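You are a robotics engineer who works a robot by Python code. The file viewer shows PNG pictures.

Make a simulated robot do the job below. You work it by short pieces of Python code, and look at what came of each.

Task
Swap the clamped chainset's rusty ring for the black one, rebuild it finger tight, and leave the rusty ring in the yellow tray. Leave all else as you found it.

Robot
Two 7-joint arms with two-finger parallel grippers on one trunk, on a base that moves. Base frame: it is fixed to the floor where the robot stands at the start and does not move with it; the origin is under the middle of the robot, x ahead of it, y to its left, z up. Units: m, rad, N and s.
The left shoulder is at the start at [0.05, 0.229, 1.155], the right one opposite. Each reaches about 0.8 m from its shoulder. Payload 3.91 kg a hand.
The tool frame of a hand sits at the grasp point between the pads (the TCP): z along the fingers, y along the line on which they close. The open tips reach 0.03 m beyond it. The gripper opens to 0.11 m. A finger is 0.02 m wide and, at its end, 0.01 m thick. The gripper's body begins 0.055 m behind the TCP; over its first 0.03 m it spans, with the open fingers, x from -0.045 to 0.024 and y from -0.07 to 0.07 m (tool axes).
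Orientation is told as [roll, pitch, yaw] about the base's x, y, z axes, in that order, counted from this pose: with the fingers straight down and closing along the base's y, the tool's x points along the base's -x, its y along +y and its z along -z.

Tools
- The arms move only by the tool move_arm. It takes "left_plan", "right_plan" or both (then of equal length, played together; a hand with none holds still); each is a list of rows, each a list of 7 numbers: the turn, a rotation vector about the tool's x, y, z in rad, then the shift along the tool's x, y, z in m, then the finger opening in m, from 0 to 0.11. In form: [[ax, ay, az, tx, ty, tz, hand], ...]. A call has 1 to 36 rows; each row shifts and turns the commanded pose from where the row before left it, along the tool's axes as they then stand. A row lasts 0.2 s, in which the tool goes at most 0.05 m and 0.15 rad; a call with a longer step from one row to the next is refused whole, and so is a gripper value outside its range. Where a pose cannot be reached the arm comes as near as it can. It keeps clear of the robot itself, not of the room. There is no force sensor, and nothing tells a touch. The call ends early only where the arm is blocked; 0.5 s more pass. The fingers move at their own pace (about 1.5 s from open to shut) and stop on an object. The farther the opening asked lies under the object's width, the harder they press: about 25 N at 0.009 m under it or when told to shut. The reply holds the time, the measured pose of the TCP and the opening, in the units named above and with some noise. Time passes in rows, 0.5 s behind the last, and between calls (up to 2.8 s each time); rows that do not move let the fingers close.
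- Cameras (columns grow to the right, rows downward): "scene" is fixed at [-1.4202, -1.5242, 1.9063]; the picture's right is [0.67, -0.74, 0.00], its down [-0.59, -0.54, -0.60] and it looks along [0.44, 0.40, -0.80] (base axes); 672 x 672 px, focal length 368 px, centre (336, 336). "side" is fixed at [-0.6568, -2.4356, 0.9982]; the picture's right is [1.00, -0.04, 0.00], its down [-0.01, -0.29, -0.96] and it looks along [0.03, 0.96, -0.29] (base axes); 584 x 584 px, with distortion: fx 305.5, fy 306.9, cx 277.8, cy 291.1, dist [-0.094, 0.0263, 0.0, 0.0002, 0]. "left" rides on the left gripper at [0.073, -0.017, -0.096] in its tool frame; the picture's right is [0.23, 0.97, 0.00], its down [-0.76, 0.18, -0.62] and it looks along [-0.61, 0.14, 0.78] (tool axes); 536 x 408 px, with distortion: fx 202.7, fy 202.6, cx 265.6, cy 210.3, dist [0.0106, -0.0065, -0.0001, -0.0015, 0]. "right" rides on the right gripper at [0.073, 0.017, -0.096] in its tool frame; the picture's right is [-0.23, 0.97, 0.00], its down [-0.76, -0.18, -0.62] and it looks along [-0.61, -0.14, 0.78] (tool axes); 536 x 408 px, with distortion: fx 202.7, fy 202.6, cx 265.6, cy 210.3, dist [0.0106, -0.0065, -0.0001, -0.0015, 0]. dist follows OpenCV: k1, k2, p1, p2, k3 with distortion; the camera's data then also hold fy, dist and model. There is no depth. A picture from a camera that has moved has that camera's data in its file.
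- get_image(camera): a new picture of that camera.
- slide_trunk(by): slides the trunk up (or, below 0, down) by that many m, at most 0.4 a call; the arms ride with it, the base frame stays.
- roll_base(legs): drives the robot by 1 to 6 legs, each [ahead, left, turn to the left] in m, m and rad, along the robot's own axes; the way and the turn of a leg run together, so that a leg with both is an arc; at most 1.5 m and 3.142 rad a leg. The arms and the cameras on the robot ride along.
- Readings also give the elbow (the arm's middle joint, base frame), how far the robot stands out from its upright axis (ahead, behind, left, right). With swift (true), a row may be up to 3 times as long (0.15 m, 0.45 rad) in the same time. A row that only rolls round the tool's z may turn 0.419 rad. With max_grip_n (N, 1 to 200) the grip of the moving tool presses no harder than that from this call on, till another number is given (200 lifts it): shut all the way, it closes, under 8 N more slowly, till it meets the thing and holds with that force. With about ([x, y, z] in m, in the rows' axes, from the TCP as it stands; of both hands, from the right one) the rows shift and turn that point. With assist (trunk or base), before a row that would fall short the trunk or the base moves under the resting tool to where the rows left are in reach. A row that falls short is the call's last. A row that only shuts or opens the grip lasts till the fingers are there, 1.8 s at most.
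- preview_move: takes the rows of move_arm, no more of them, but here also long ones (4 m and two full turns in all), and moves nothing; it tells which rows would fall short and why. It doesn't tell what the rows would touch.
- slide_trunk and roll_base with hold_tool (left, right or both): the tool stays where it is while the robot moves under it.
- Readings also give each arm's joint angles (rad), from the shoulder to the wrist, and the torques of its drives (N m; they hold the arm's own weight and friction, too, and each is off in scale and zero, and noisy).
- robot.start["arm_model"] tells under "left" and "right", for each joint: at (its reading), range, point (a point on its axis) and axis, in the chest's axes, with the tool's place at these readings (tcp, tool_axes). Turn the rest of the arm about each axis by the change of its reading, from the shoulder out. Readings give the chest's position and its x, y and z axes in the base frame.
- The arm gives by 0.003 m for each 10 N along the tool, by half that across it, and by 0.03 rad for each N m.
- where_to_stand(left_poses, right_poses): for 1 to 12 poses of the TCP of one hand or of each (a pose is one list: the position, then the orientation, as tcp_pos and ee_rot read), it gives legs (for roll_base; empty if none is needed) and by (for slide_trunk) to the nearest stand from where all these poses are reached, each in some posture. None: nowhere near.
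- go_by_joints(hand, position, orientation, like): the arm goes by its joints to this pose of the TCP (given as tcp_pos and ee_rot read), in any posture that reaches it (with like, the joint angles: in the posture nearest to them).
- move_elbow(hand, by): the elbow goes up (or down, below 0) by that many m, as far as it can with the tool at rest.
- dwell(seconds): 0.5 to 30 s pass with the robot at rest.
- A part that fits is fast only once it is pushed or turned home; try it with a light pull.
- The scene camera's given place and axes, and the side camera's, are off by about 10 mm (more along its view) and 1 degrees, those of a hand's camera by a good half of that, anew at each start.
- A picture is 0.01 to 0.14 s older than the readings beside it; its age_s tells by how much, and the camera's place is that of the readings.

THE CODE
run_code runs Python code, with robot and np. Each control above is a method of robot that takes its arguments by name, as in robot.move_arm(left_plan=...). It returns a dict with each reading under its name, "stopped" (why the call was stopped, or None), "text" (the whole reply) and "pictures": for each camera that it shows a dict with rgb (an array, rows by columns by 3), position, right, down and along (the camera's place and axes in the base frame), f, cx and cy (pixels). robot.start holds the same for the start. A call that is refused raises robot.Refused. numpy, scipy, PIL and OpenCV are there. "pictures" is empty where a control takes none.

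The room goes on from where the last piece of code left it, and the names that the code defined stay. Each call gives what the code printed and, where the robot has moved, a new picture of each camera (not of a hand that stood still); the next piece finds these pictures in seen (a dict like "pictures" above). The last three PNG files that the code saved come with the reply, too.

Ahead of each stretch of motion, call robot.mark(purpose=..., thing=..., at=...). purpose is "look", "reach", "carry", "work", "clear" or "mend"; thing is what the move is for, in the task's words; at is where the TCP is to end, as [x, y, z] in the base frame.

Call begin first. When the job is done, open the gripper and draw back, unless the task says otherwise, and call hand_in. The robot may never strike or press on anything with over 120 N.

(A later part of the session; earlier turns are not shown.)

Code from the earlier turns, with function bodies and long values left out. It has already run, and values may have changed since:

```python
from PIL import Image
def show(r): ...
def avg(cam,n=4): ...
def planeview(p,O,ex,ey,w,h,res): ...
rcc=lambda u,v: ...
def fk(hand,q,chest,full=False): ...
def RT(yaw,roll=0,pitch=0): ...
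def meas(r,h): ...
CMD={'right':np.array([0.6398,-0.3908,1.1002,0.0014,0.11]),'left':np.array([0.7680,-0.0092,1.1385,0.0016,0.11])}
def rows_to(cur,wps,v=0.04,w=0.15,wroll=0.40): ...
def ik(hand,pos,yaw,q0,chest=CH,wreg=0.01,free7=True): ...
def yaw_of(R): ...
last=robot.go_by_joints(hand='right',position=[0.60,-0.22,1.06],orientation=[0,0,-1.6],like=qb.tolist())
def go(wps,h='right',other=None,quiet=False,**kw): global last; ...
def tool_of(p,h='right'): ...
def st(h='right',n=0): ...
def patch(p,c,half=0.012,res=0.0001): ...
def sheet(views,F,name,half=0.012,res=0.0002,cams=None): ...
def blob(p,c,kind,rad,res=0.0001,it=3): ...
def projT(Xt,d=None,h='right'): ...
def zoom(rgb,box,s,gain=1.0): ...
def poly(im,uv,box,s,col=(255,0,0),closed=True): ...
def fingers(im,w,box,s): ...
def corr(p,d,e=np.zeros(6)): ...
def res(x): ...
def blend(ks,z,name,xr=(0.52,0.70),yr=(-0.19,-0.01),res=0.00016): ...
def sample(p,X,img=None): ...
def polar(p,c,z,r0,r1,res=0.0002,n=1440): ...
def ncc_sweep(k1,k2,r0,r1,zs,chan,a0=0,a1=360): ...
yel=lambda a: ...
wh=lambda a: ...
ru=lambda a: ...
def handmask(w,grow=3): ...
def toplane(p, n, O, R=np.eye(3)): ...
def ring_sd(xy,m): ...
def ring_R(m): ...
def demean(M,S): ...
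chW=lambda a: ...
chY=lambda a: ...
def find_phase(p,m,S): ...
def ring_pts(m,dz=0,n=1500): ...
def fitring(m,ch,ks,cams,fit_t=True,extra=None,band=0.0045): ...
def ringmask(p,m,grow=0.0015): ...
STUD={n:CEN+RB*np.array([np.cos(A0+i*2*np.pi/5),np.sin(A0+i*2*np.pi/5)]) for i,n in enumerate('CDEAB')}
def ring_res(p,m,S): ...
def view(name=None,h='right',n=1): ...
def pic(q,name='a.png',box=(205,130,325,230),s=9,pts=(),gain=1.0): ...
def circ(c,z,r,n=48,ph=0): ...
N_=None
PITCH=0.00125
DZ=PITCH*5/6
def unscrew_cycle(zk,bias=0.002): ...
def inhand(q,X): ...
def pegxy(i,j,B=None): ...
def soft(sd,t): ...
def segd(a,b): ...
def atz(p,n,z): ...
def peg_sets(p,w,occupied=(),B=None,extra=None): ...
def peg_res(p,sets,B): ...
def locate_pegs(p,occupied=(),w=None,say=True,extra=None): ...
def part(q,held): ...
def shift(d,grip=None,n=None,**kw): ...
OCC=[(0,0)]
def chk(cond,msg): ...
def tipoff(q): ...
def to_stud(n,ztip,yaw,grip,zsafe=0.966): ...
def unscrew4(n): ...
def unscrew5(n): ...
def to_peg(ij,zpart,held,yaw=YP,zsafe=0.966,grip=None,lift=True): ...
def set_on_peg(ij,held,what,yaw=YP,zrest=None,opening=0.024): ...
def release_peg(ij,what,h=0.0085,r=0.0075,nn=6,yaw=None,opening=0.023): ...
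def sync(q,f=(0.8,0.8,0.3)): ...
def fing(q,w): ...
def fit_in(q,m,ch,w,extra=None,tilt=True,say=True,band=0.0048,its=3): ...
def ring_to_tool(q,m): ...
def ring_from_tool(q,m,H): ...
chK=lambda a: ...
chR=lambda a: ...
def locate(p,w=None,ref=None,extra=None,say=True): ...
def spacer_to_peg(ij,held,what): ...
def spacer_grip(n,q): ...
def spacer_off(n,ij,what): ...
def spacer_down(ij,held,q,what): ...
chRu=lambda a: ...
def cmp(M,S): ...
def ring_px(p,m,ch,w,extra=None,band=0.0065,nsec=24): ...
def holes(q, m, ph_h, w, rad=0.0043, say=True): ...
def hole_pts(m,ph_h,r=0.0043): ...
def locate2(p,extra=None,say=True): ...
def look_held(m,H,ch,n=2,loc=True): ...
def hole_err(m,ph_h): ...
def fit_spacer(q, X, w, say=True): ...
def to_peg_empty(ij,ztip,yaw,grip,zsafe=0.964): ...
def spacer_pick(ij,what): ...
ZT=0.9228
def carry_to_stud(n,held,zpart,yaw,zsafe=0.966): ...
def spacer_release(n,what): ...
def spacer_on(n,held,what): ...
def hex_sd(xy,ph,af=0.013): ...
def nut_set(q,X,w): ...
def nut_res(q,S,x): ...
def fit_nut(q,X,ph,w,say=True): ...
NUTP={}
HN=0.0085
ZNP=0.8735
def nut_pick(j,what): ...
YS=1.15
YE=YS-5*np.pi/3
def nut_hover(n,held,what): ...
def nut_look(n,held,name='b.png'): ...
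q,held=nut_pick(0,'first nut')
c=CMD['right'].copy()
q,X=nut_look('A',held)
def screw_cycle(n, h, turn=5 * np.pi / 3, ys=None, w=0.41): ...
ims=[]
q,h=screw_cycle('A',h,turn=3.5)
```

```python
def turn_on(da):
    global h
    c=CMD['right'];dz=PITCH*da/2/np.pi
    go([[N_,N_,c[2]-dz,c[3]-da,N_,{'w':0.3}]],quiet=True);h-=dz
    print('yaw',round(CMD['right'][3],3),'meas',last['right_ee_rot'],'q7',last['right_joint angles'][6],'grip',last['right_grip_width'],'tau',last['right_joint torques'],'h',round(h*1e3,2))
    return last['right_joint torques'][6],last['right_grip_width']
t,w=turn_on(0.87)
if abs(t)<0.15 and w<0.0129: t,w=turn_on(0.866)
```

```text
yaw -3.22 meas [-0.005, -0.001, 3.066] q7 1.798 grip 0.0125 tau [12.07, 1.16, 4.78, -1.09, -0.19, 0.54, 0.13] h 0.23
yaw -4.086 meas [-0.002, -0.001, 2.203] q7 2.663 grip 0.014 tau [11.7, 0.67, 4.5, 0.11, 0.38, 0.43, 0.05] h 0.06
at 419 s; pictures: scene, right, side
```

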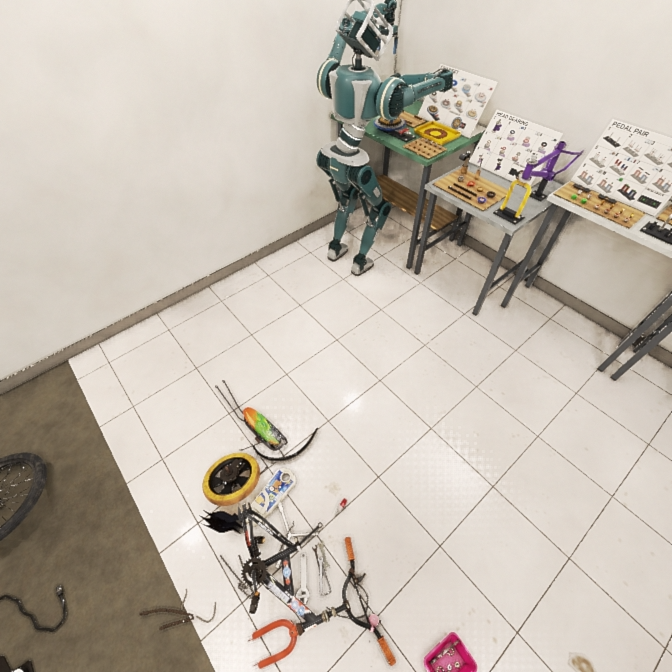

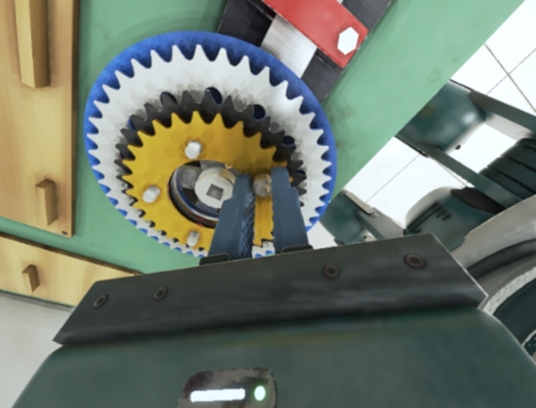

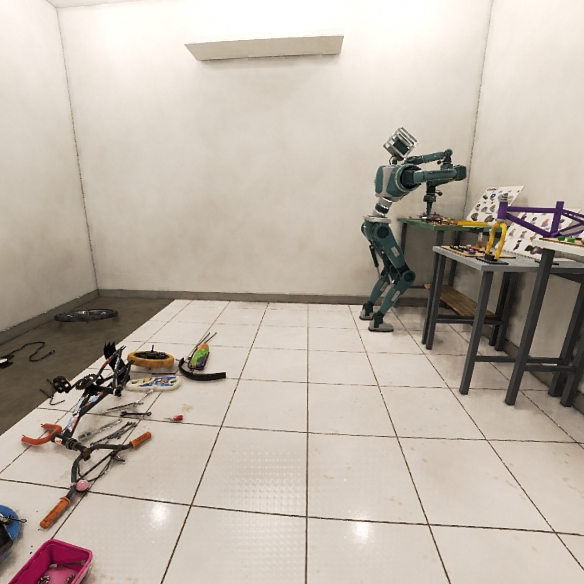

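```python
q=locate(view(n=4));w=last['right_grip_width']
for ph0 in (CMD['right'][3]+0.35,CMD['right'][3]+0.7):
    X,ph=fit_nut(q,np.r_[STUD['A'],0.9205],ph0,w)
im0=pic(q,None,box=(235,150,295,210),s=10,gain=1.3,pts=[])
im1=pic(q,None,box=(235,150,295,210),s=10,gain=1.3,pts=[circ(X[:2],0.9205,0.0075,6,ph),circ(STUD['A'],ZT,0.003)])
Image.fromarray(np.hstack([im0,im1])).save('a.png')
import inspect
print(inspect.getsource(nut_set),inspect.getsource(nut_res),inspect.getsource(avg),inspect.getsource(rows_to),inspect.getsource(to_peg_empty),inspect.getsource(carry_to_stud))
```

```text
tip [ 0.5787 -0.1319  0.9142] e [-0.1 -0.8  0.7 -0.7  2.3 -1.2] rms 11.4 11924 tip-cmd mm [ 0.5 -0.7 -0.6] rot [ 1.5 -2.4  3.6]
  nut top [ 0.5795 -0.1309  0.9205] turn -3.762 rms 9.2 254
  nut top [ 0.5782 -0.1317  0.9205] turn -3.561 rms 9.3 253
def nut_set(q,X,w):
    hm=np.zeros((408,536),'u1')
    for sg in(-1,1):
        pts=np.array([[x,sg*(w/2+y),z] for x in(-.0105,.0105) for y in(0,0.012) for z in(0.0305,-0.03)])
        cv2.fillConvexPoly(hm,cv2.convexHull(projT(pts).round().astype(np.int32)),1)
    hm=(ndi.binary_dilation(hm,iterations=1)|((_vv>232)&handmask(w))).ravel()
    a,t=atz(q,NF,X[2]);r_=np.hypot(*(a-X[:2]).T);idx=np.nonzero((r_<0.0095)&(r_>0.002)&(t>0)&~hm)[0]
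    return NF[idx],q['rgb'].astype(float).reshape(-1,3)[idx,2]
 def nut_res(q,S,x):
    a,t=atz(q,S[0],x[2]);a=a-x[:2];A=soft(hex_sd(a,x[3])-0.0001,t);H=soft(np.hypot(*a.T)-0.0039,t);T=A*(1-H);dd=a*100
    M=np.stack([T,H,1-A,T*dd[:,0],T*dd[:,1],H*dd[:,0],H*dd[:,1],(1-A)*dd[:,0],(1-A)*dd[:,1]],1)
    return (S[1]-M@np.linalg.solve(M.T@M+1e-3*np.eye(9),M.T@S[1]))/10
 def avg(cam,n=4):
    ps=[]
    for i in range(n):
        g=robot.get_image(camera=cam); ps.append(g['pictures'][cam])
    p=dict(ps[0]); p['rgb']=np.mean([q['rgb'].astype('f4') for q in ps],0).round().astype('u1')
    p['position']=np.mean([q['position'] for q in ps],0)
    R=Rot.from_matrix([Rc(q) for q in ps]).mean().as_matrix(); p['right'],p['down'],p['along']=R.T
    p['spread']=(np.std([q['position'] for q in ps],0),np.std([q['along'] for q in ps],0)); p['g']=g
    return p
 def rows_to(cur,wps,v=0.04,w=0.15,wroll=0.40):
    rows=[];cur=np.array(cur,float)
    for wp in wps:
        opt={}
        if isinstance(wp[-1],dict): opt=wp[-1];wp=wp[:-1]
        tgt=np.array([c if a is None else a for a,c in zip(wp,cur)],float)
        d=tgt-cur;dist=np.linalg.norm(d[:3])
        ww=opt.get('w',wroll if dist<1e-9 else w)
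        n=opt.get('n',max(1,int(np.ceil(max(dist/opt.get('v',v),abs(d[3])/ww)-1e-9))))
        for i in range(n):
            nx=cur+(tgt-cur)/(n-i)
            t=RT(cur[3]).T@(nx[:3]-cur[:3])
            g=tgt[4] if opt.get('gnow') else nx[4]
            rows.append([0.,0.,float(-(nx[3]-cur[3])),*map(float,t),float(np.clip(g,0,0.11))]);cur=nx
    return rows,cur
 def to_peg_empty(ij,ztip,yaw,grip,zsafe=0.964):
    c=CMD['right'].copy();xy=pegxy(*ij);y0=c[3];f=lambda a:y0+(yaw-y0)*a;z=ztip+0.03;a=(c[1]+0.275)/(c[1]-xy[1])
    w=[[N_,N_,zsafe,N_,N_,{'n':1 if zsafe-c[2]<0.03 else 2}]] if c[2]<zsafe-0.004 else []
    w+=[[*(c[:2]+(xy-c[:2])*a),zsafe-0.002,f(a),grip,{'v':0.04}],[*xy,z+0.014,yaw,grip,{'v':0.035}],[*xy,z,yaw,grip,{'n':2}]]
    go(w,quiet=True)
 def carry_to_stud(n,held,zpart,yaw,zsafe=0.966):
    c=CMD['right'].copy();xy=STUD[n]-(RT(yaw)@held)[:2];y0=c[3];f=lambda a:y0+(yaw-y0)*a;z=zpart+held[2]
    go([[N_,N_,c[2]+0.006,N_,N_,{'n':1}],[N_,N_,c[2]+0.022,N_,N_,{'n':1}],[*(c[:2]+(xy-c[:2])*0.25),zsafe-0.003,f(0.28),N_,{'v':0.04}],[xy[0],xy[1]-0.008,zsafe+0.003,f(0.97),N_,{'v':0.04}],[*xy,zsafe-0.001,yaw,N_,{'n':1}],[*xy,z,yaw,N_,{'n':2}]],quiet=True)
at 419 s; pictures: a.png
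```

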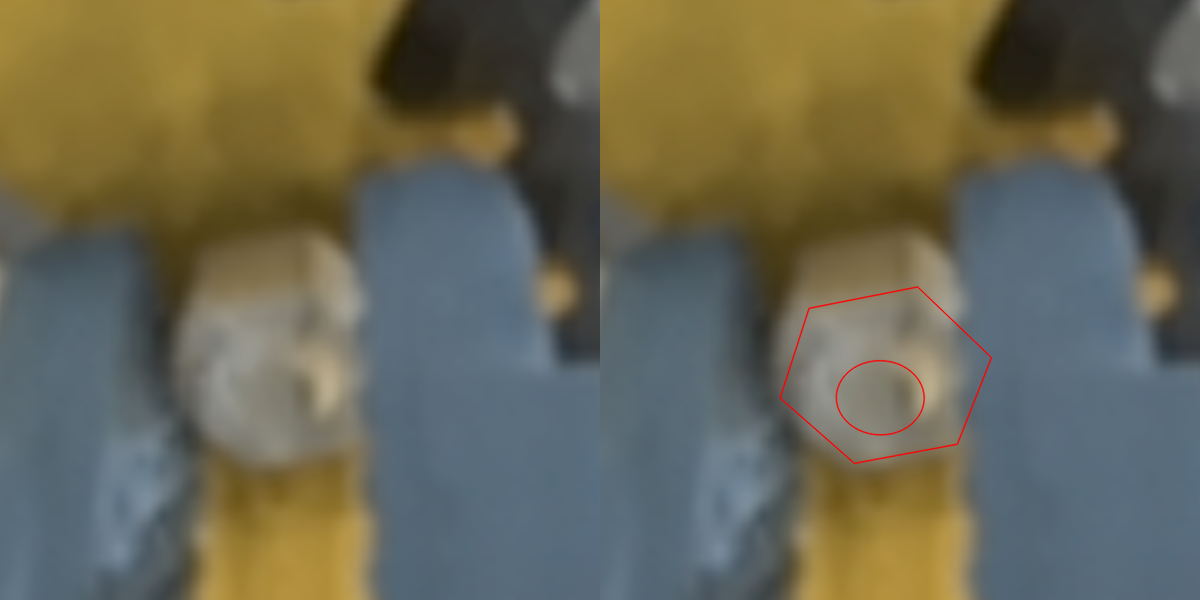

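```python
def nut_release(n,what):
    robot.mark(purpose='clear',thing=what,at=[*STUD[n],0.964])
    go([[N_,N_,N_,N_,0.023,{'n':1}],[N_,N_,0.964,N_,N_,{'n':1}]],quiet=True)
nut_release('A','first nut')
q,held=nut_pick(1,'second nut')
```

```text
tip [ 0.6056 -0.3814  0.8759] e [0.4 0.6 1.  0.2 0.7 1.3] rms 8.4 15 tip-cmd mm [ 0.4 -0.2  0.4] rot [3.  6.  5.5]
  nut top [ 0.6051 -0.3811  0.8735] turn -1.711 rms 9.0 451
  vs map [ 0.0481 -0.0572]
tip [ 0.6064 -0.3818  0.8656] e [ 1.6 -0.1 -0.4  2.2  2.9 -1.3] rms 9.1 15 tip-cmd mm [ 1.5 -0.9 -1.4] rot [4.7 8.  3.5]
held [ 0.5836 -1.3564 30.5784] [ 0.639  -0.0631 30.5676] grip 0.0123
Traceback (most recent call last):
  File "code95", line 5, in <module>
    q,held=nut_pick(1,'second nut')
           ~~~~~~~~^^^^^^^^^^^^^^^^
  File "code87", line 15, in nut_pick
    chk(abs(w-0.0123)<0.0007 and 0.031<held[2]<0.0345,'nut grip');OCC.remove(ij)
    ~~~^^^^^^^^^^^^^^^^^^^^^^^^^^^^^^^^^^^^^^^^^^^^^^^^^^^^^^^^^^
  File "code39", line 4, in chk
    if not cond: raise RuntimeError(msg)
                 ^^^^^^^^^^^^^^^^^^^^^^^
RuntimeError: nut grip
at 425 s; pictures: scene, right, side, a.png
```

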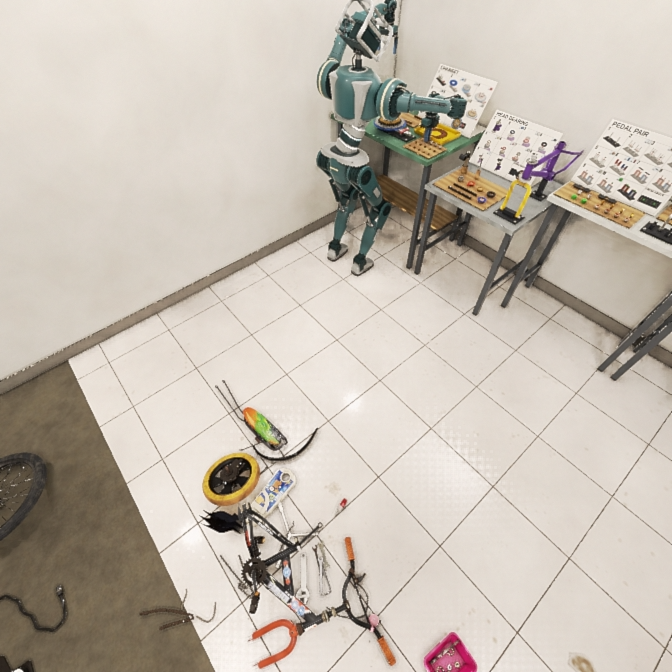

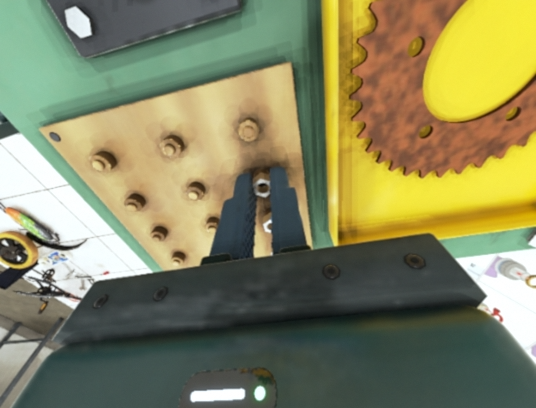

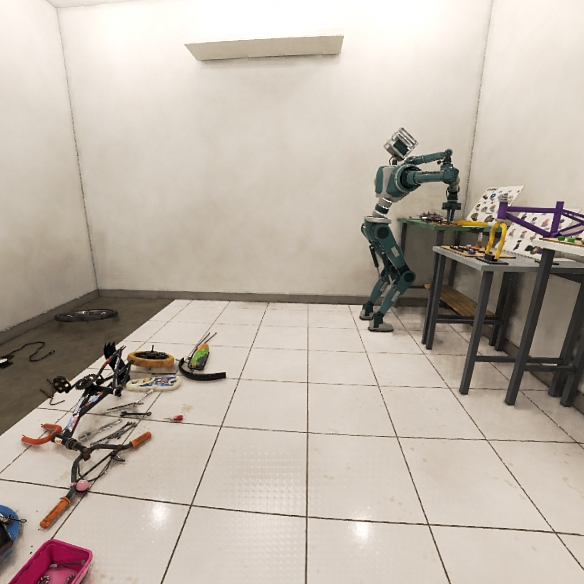

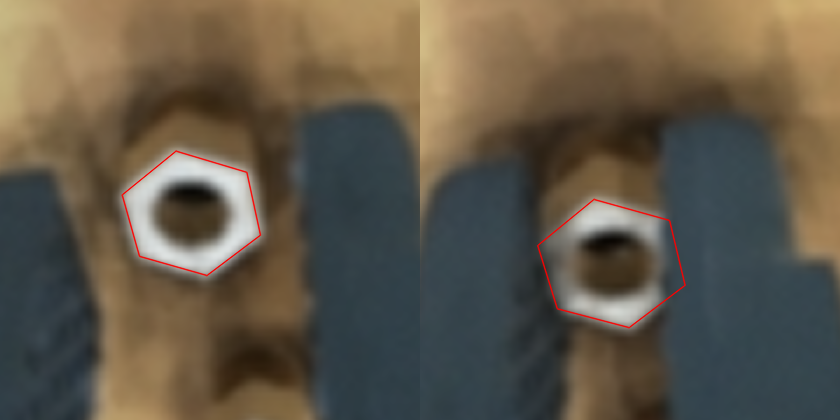

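```python
q=locate_pegs(view(n=2),OCC);w=last['right_grip_width'];X2,ph2=fit_nut(q,np.r_[NUTP[1][:2],ZNP],CMD['right'][3],w)
held=inhand(q,X2-[0,0,HN]);print(held*1e3);held[1]=-0.00015;OCC.remove((0,1))
src=inspect.getsource(nut_pick).replace('0.031<held[2]','0.0298<held[2]');exec(src)
q,X=nut_hover('C',held,'second nut')
```

```text
tip [ 0.6064 -0.3818  0.8656] e [ 1.6 -0.1 -0.4  2.3  2.8 -1.3] rms 8.5 15 tip-cmd mm [ 1.5 -0.9 -1.4] rot [4.7 7.9 3.5]
  nut top [ 0.6064 -0.3812  0.8735] turn -1.724 rms 12.0 212
[ 0.6376 -0.0665 30.5744]
tip [ 0.6502 -0.0925  0.9261] e [-0.2  0.3 -0.5 -1.2 -2.6  0.3] rms 8.0 14238 tip-cmd mm [-0.1 -0.5 -1.3] rot [-6.2 -2.6  2.4]
  nut-stud [-0.07 -0.54] above seat 13.49 grip 0.0123 q7 -2.779 [13.73, -0.5, 5.64, -0.69, -0.03, 0.0, -0.03]
at 431 s; pictures: scene, right, side, b.png
```

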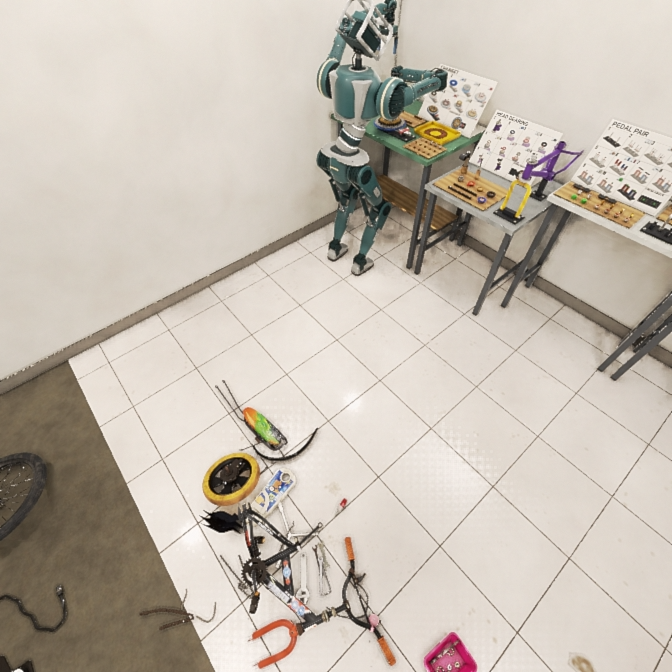

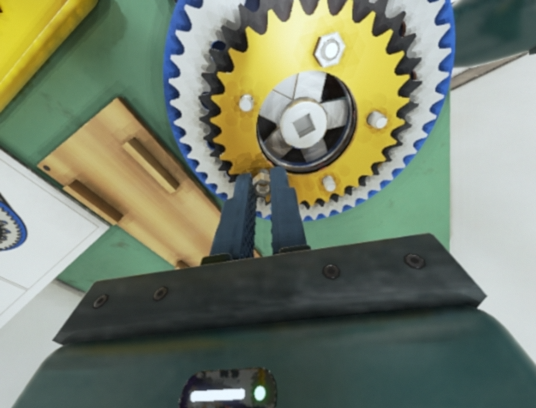

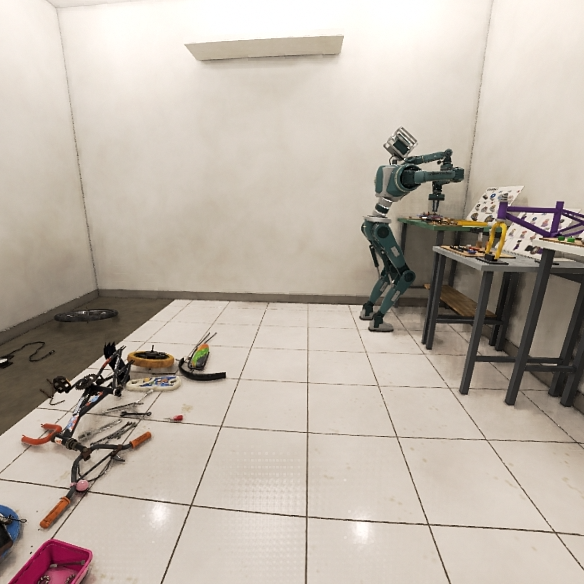

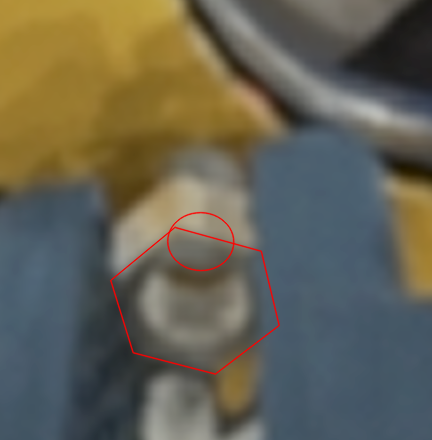

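```python
n='C'
d=np.r_[STUD[n],0.912+0.0042]-X; d[:2]*=0.6; shift(d,n=5,quiet=True); q,X=nut_look(n,held)
```

```text
tip [ 0.6502 -0.0919  0.918 ] e [-1.5 -0.3 -0.1 -1.6 -2.8 -2. ] rms 8.7 15126 tip-cmd mm [-0.1 -0.2 -0.1] rot [-6.8 -0.9  1.4]
  nut-stud [-0.1  0.1] above seat 5.46 grip 0.0123 q7 -2.78 [12.7, 0.56, 4.71, -1.49, -0.65, -0.18, -0.1]
at 432 s; pictures: scene, right, side, b.png
```

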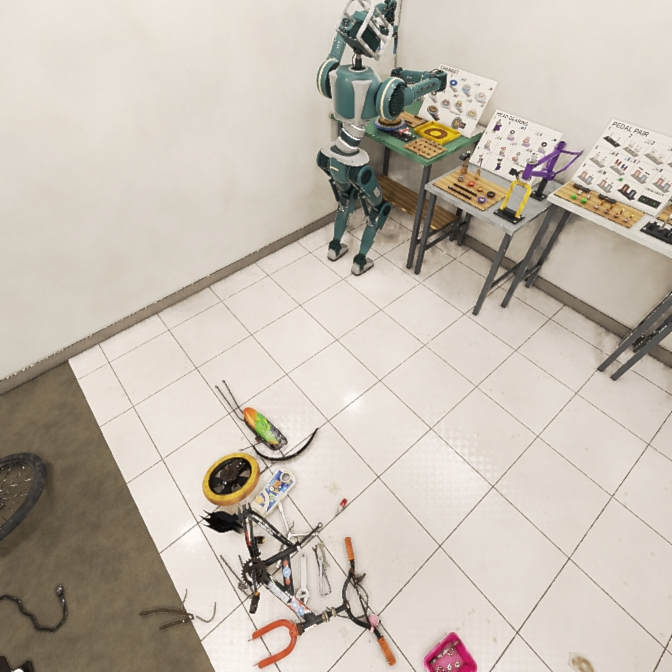

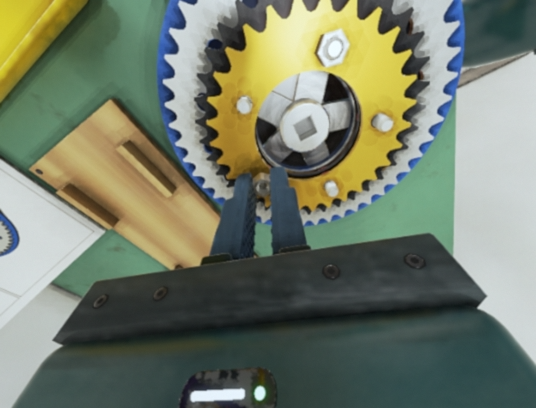

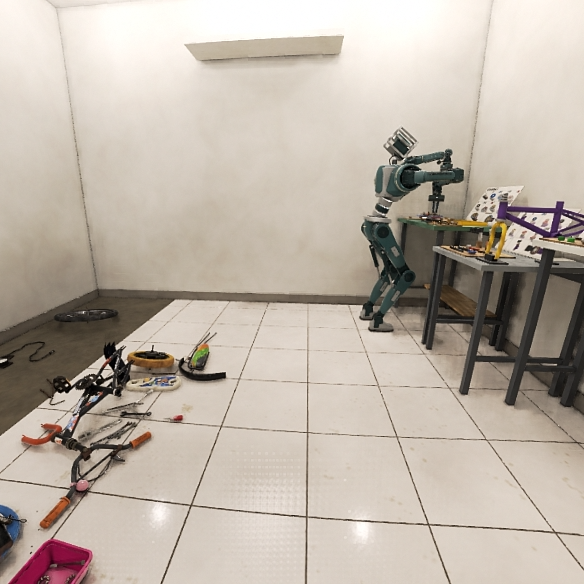

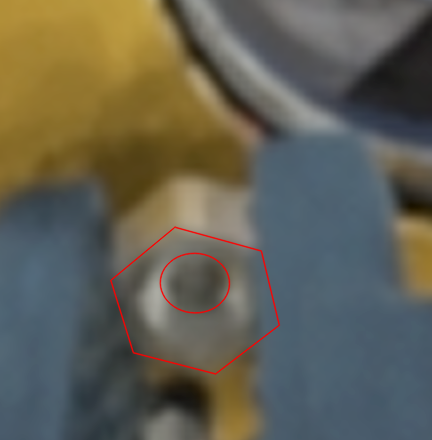

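```python
def nut_start(n,held,what):
    robot.mark(purpose='work',thing=what+', screw down finger tight',at=[*STUD[n],0.945])
    c=CMD['right'].copy(); go([[N_,N_,c[2]-0.0009,YS-0.8,N_,{'n':2}],[N_,N_,c[2]-0.0008-DZ,YE,N_,{'w':0.41}]],quiet=True)
    q,X=nut_look(n,held); return q,X,X[2]-0.912
q,X,h=nut_start(n,held,'second nut')
```

```text
tip [ 0.6497 -0.0921  0.9167] e [ 0.9 -1.1  0.1  2.5  0.4 -0.1] rms 13.1 13021 tip-cmd mm [-0.6 -0.4  0.4] rot [ 4.5 -0.7  1.7]
  nut-stud [0.06 0.13] above seat 4.11 grip 0.0123 q7 2.45 [12.82, 0.34, 4.46, -2.16, -0.65, -0.27, -0.03]
at 435 s; pictures: scene, right, side, b.png
```

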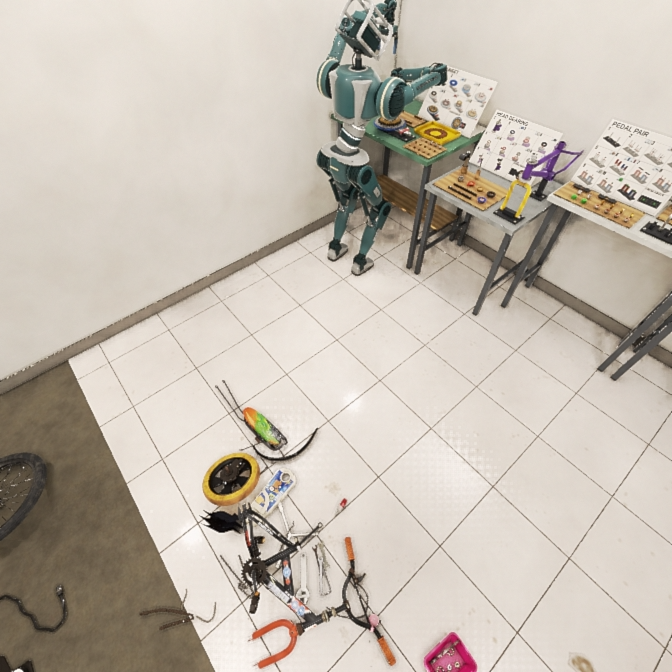

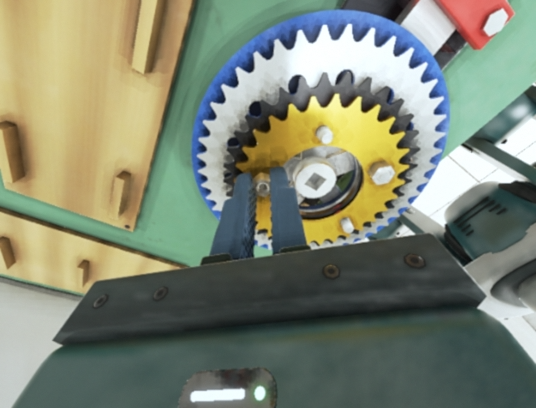

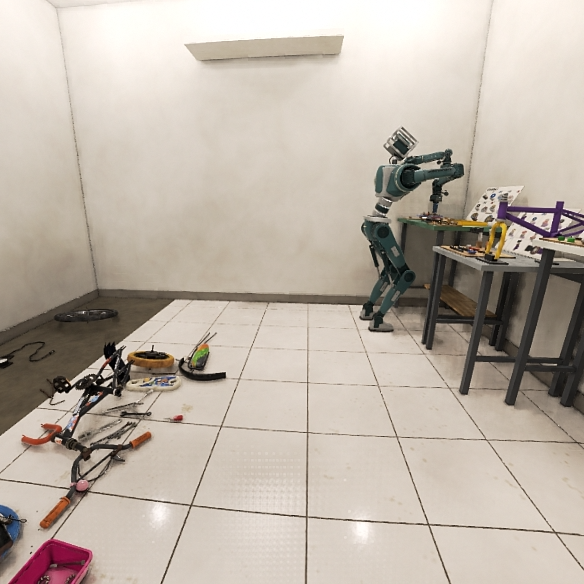

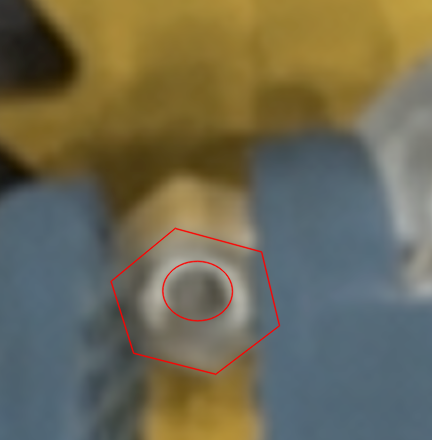

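```python
def run_down(n,h):
    for k in range(3):
        q,h=screw_cycle(n,h);chk(last['right_grip_width']<0.0129 and np.abs(q['tip'][:2]-STUD[n]).max()<0.002,'stroke')
    q,h=screw_cycle(n,h,turn=4.2)
    return q,h
q,h=run_down(n,h);print(h)
pic(q,'a.png',box=(235,150,295,210),s=8,gain=1.2,pts=[circ(STUD[n],0.9205+h,0.0075,6,CMD['right'][3]),circ(STUD[n],ZT,0.003)])
```

```text
tip [ 0.6497 -0.092   0.9159] e [ 0.3 -1.8  0.2  1.7  1.5  2.4] rms 12.8 13140 tip-cmd mm [-0.7 -0.3 -1.9] rot [ 2.3  1.5 -3.9]
  off axis [-0.5  0.6] grip 0.0123 tau [14.09, 0.19, 5.16, -2.02, -0.6, -0.15, -0.02]
tip [ 0.6498 -0.0922  0.9141] e [-1.  -1.1  1.  -1.   0.2 -1.8] rms 12.3 13331 tip-cmd mm [-0.5 -0.6 -2.7] rot [ 1.4  1.1 -4. ]
  off axis [-0.3  0.4] grip 0.0123 tau [13.85, 0.81, 5.89, -2.31, -0.47, -0.07, -0.12]
tip [ 0.6498 -0.0921  0.9133] e [-0.4 -1.1 -0.2  2.3  0.8  1.1] rms 13.0 13395 tip-cmd mm [-0.6 -0.5 -2.4] rot [-2.4  0.7 -3.3]
  off axis [-0.4  0.5] grip 0.0123 tau [13.63, -0.28, 5.3, -1.57, -0.32, -0.48, -0.01]
tip [ 0.6496 -0.0927  0.9126] e [-0.2 -1.6 -0.4 -0.2  2.7  1.6] rms 13.2 8151 tip-cmd mm [-0.7 -1.1 -2.2] rot [ 4.6 -0.5 -1.2]
  off axis [-0.6 -0.1] grip 0.0123 tau [13.24, 0.92, 4.34, -1.38, -0.16, 0.42, -0.04]
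0.00015285560375784702
at 462 s; pictures: scene, right, side, a.png
```

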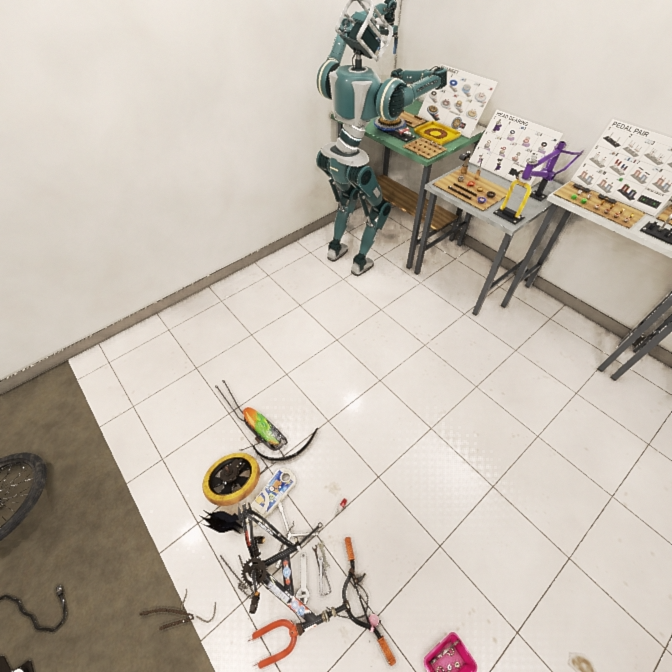

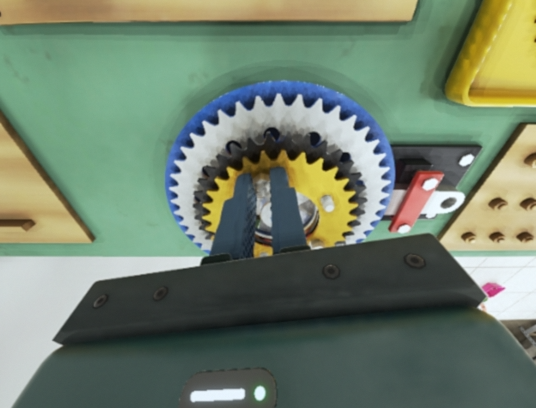

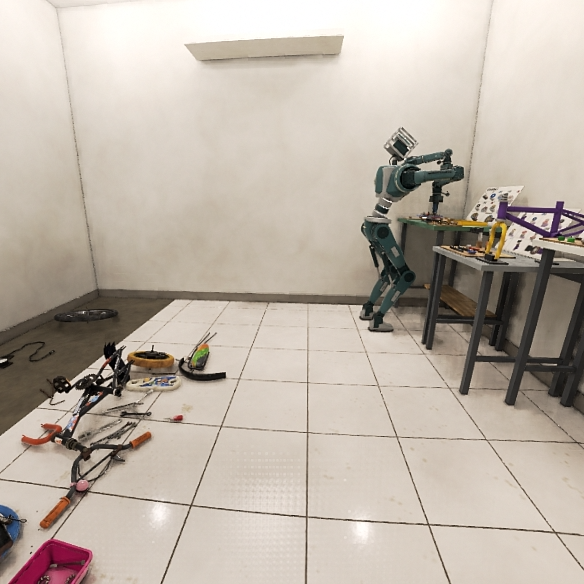

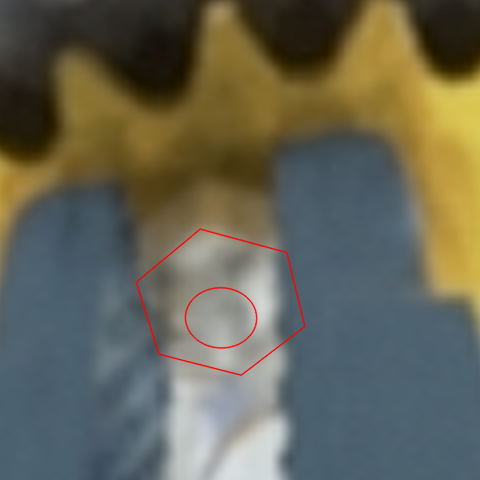

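```python
def turn_on(da,dz=0.0):
    c=CMD['right']
    go([[N_,N_,c[2]+dz,c[3]-da,N_,{'w':0.3}]],quiet=True)
    print('yaw',round(CMD['right'][3],3),'meas',last['right_ee_rot'],'q7',last['right_joint angles'][6],'grip',last['right_grip_width'],'tau',last['right_joint torques'])
    return last['right_joint torques'][6],last['right_grip_width']
t,w=turn_on(0.6,0.0006)
while w<0.0129 and CMD['right'][3]-0.35>-4.42: t,w=turn_on(0.35)
q=locate(view(n=2))
pic(q,'a.png',box=(235,150,295,210),s=8,gain=1.2,pts=[circ(STUD[n],0.9205,0.0075,6,CMD['right'][3]),circ(STUD[n],ZT,0.003)])
```

```text
yaw -3.65 meas [-0.001, 0.001, 2.636] q7 2.019 grip 0.0123 tau [13.4, 1.47, 4.19, -1.24, -0.42, 0.2, 0.04]
yaw -4.0 meas [0.001, -0.002, 2.287] q7 2.365 grip 0.0123 tau [12.97, 0.88, 4.36, -1.59, -0.24, 0.39, 0.06]
yaw -4.35 meas [0.004, 0.0, 1.939] q7 2.712 grip 0.0126 tau [13.83, 1.5, 4.92, -0.93, -0.34, 0.24, 0.03]
tip [ 0.65   -0.0926  0.9125] e [-0.4 -0.5 -0.4  1.2 -1.8  2. ] rms 12.9 15532 tip-cmd mm [-0.4 -1.  -2.9] rot [2.5 1.6 5.9]
at 465 s; pictures: scene, right, side, a.png
```

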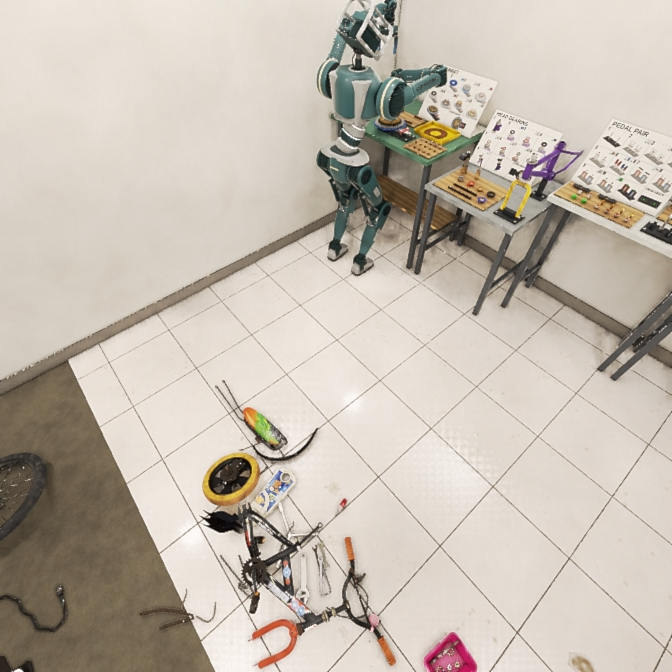

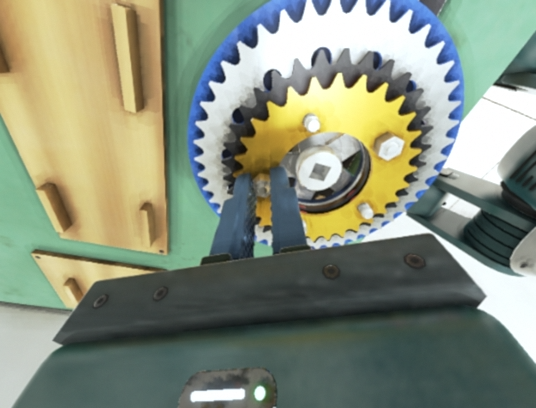

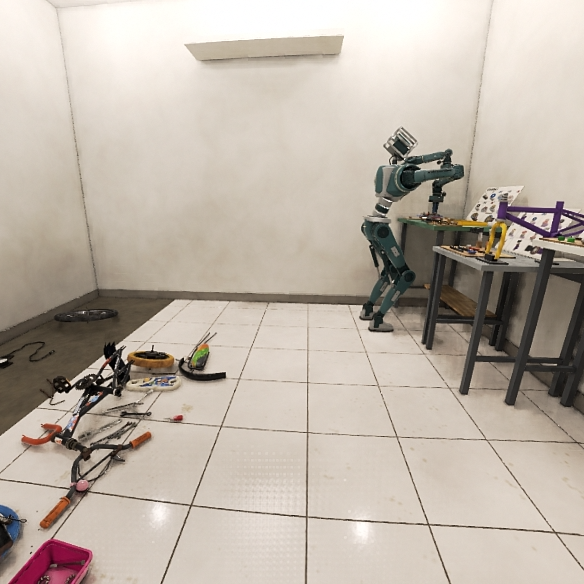

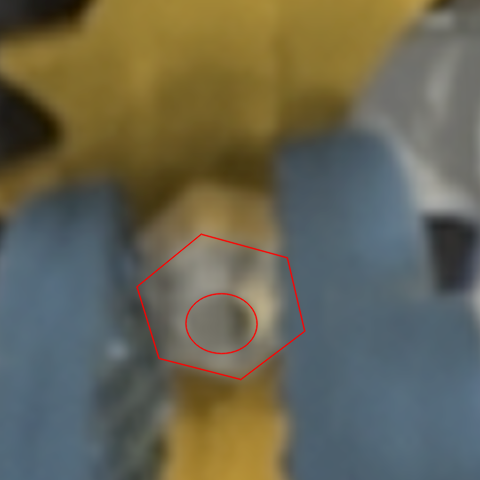

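```python
print(last["right joints allow a turn about the tool's z of"])
t,w=turn_on(0.26)
q=locate(view(n=2))
X,ph=fit_nut(q,np.r_[STUD[n],0.9205],CMD['right'][3]+0.2,w)
pic(q,'a.png',box=(235,150,295,210),s=8,gain=1.2,pts=[circ(STUD[n],0.9205,0.0075,6,CMD['right'][3]),circ(STUD[n],ZT,0.003)])
```

```text
[0.873, -5.585]
yaw -4.61 meas [0.003, 0.0, 1.677] q7 2.971 grip 0.0129 tau [13.87, 0.17, 5.34, -1.22, 0.06, 0.14, 0.05]
tip [ 0.6501 -0.0927  0.9125] e [-0.  -0.4 -1.   3.4  1.8  1.1] rms 11.4 15000 tip-cmd mm [-0.2 -1.1 -3. ] rot [4.5 2.7 5.6]
  nut top [ 0.6504 -0.0932  0.9205] turn -4.616 rms 9.1 234
at 465 s; pictures: scene, right, side, a.png
```

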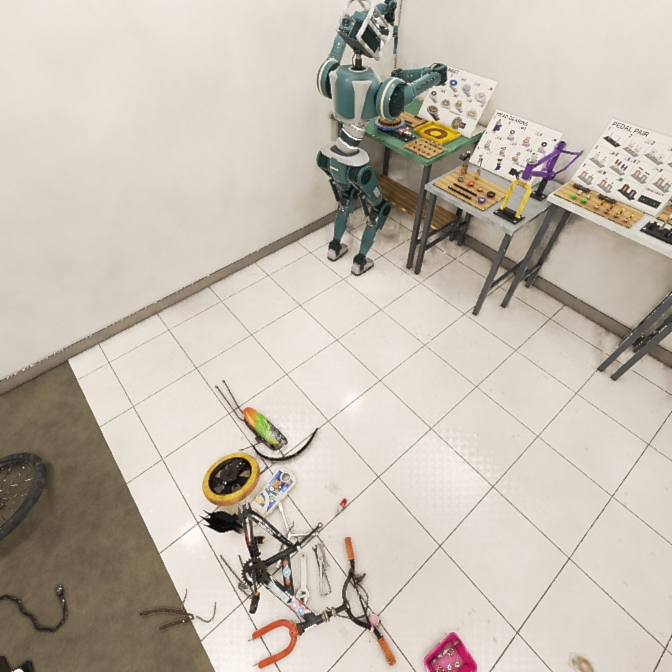

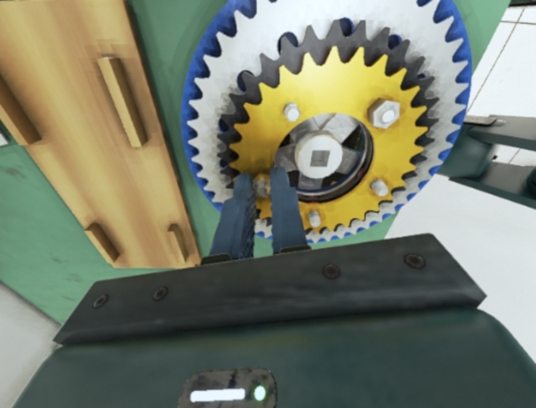

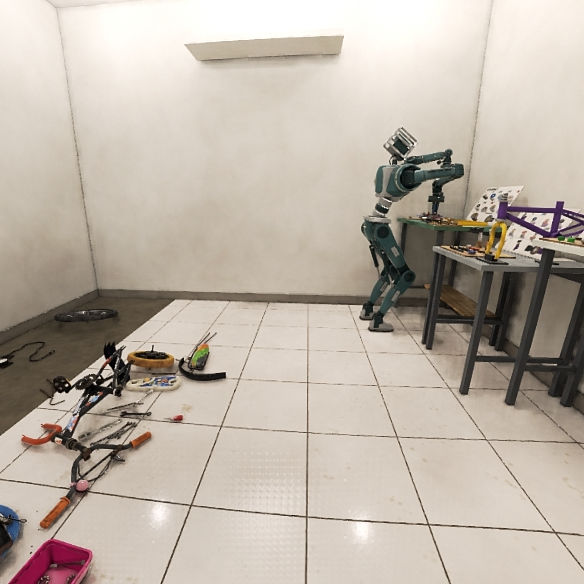

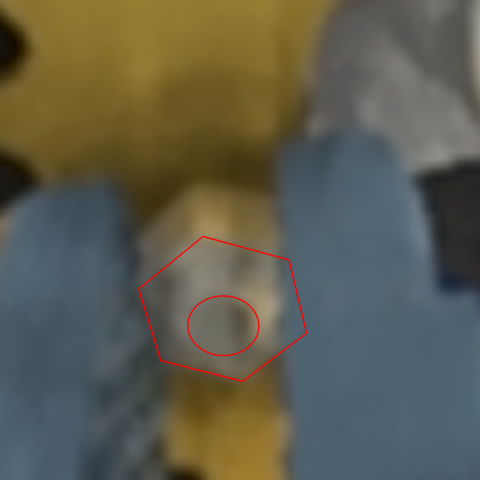

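```python
CMD['right'][2]-=0.0020
q,_=screw_cycle(n,0.0,turn=0.45,ys=-4.61+0.08+np.pi,w=0.25)
w=last['right_grip_width']
while w<0.0134 and CMD['right'][3]>-2.6: t,w=turn_on(0.2)
q=locate(view(n=2))
pic(q,'a.png',box=(235,150,295,210),s=8,gain=1.2,pts=[circ(STUD[n],0.9205,0.0075,6,CMD['right'][3]),circ(STUD[n],ZT,0.003)])
```

```text
tip [ 0.6504 -0.0918  0.9139] e [ 1.6 -1.1 -0.4 -0.7  1.2 -1.3] rms 12.8 9978 tip-cmd mm [ 0.1 -0.1 -0.7] rot [ 2.1  6.2 -0.1]
  off axis [0.3 0.9] grip 0.014 tau [13.68, 1.28, 5.46, -1.6, -0.32, 0.08, 0.04]
tip [ 0.6504 -0.0918  0.9139] e [ 1.6 -1.1 -0.4 -0.7  1.2 -1.3] rms 13.4 9978 tip-cmd mm [ 0.1 -0.1 -0.7] rot [ 2.2  6.3 -0.1]
at 469 s; pictures: scene, right, side, a.png
```

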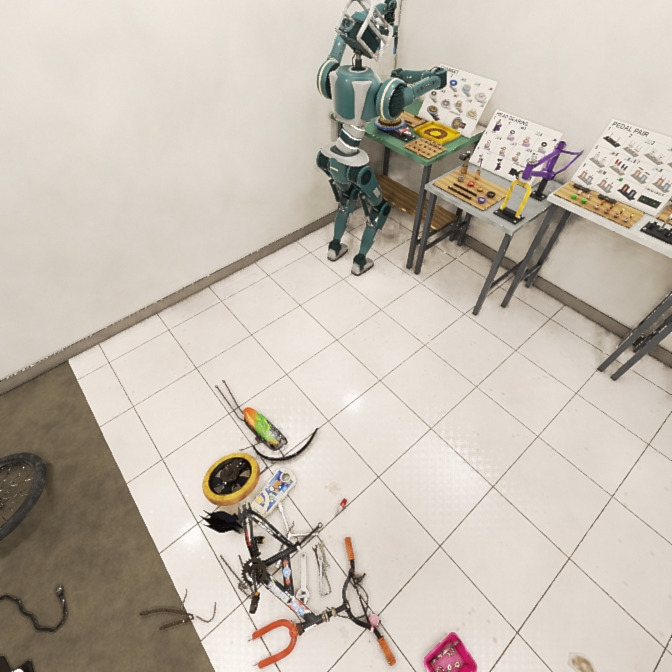

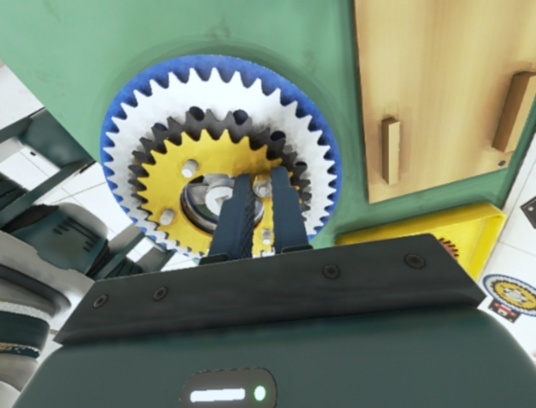

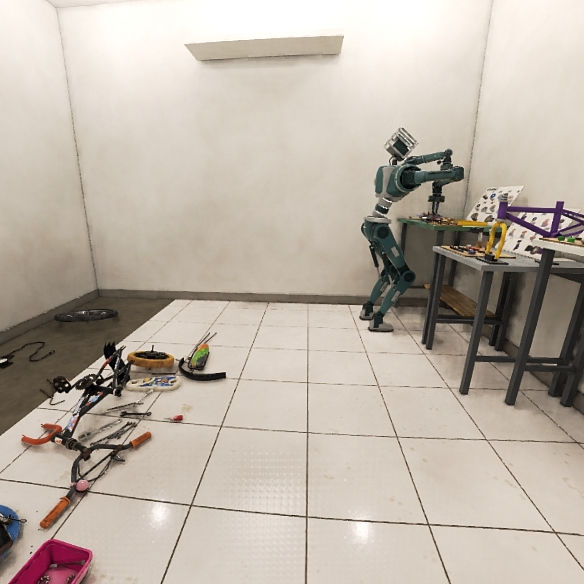

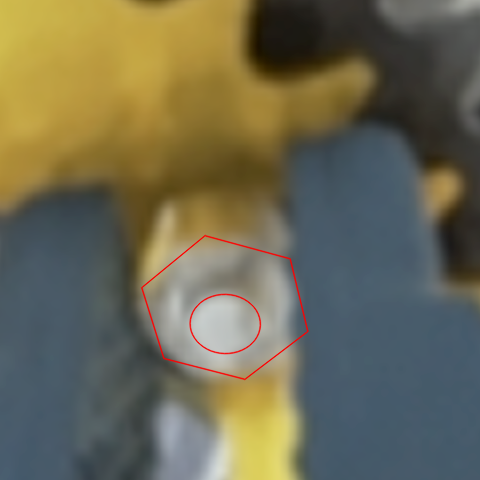

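```python
nut_release('C','second nut')
q,held=nut_pick(2,'third nut')
n='E';q,X=nut_hover(n,held,'third nut')
```

```text
tip [ 0.6007 -0.4169  0.8758] e [-0.2  0.8  0.7  1.7 -0.6  1.3] rms 8.7 18 tip-cmd mm [ 0.3 -0.   0.3] rot [4.5 1.2 2.4]
  nut top [ 0.6008 -0.4175  0.8735] turn -1.72 rms 10.2 449
  vs map [-0.0622  0.0681]
tip [ 0.6007 -0.417   0.8674] e [ 0.2  0.2  0.6  2.8  0.2 -0.8] rms 10.1 18 tip-cmd mm [0.2 0.3 0.3] rot [4.8 1.7 1.9]
held [-0.5095  0.1577 32.4056] [-0.5195 -0.1542 32.4063] grip 0.0124
tip [ 0.569  -0.0828  0.9285] e [-0.1 -0.  -0.7  3.4 -0.5 -1.2] rms 11.3 11846 tip-cmd mm [ 0.  -0.6 -0.8] rot [ 1.5 -3.5  0.9]
  nut-stud [ 0.04 -0.55] above seat 14.05 grip 0.0124 q7 -2.498 [11.78, 0.52, 5.33, -0.61, 0.0, -0.01, 0.01]
at 480 s; pictures: scene, right, side, a.png, b.png
```

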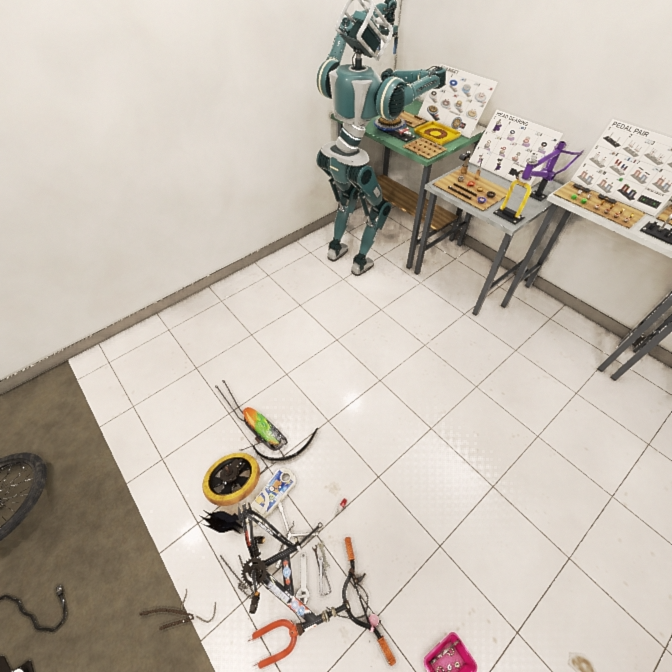

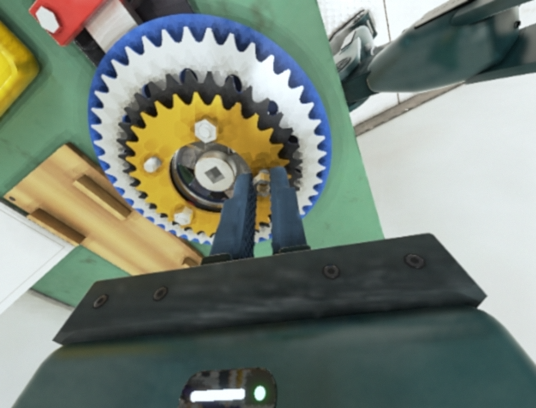

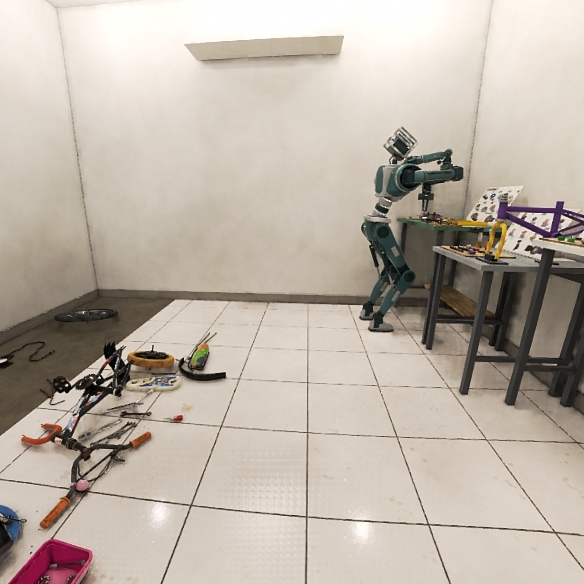

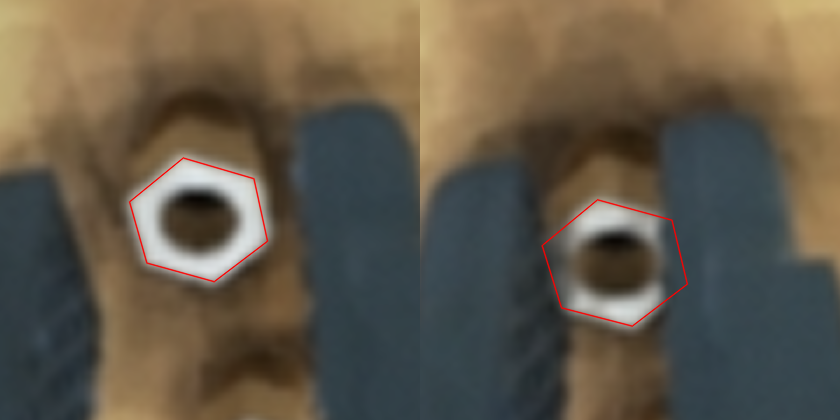

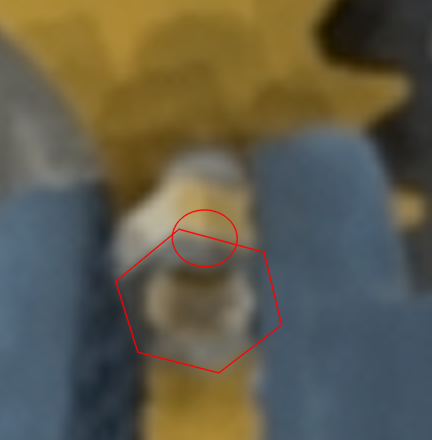

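```python
def nut_land(n,held,X):
    d=np.r_[STUD[n],0.912+0.0042]-X; d[:2]*=0.6; shift(d,n=5,quiet=True); q,X=nut_look(n,held,'a.png')
    chk(np.hypot(*(X[:2]-STUD[n]))<0.001 and X[2]-0.912<0.0062,'landing');return q,X
q,X=nut_land(n,held,X);h0=X[2]-0.912
q,X,h=nut_start(n,held,'third nut')
```

```text
tip [ 0.569  -0.0822  0.9198] e [ 0.6 -1.1  0.1  2.1 -4.2  0.2] rms 11.9 12969 tip-cmd mm [ 0.1 -0.3  0.5] rot [ 2.2 -4.3 -0.3]
  nut-stud [0.07 0.06] above seat 5.45 grip 0.0124 q7 -2.494 [10.74, 0.14, 4.18, -1.13, -0.18, -0.13, -0.11]
tip [ 0.5695 -0.0822  0.9187] e [ 0.9 -1.3 -1.   2.3  0.7 -0.1] rms 10.2 14882 tip-cmd mm [ 0.6 -0.3  1.2] rot [ 1.  -3.7  3.2]
  nut-stud [0.03 0.14] above seat 4.28 grip 0.0124 q7 2.737 [11.01, 0.0, 3.75, -0.47, -0.06, -0.26, -0.03]
at 484 s; pictures: scene, right, side, a.png, b.png
```

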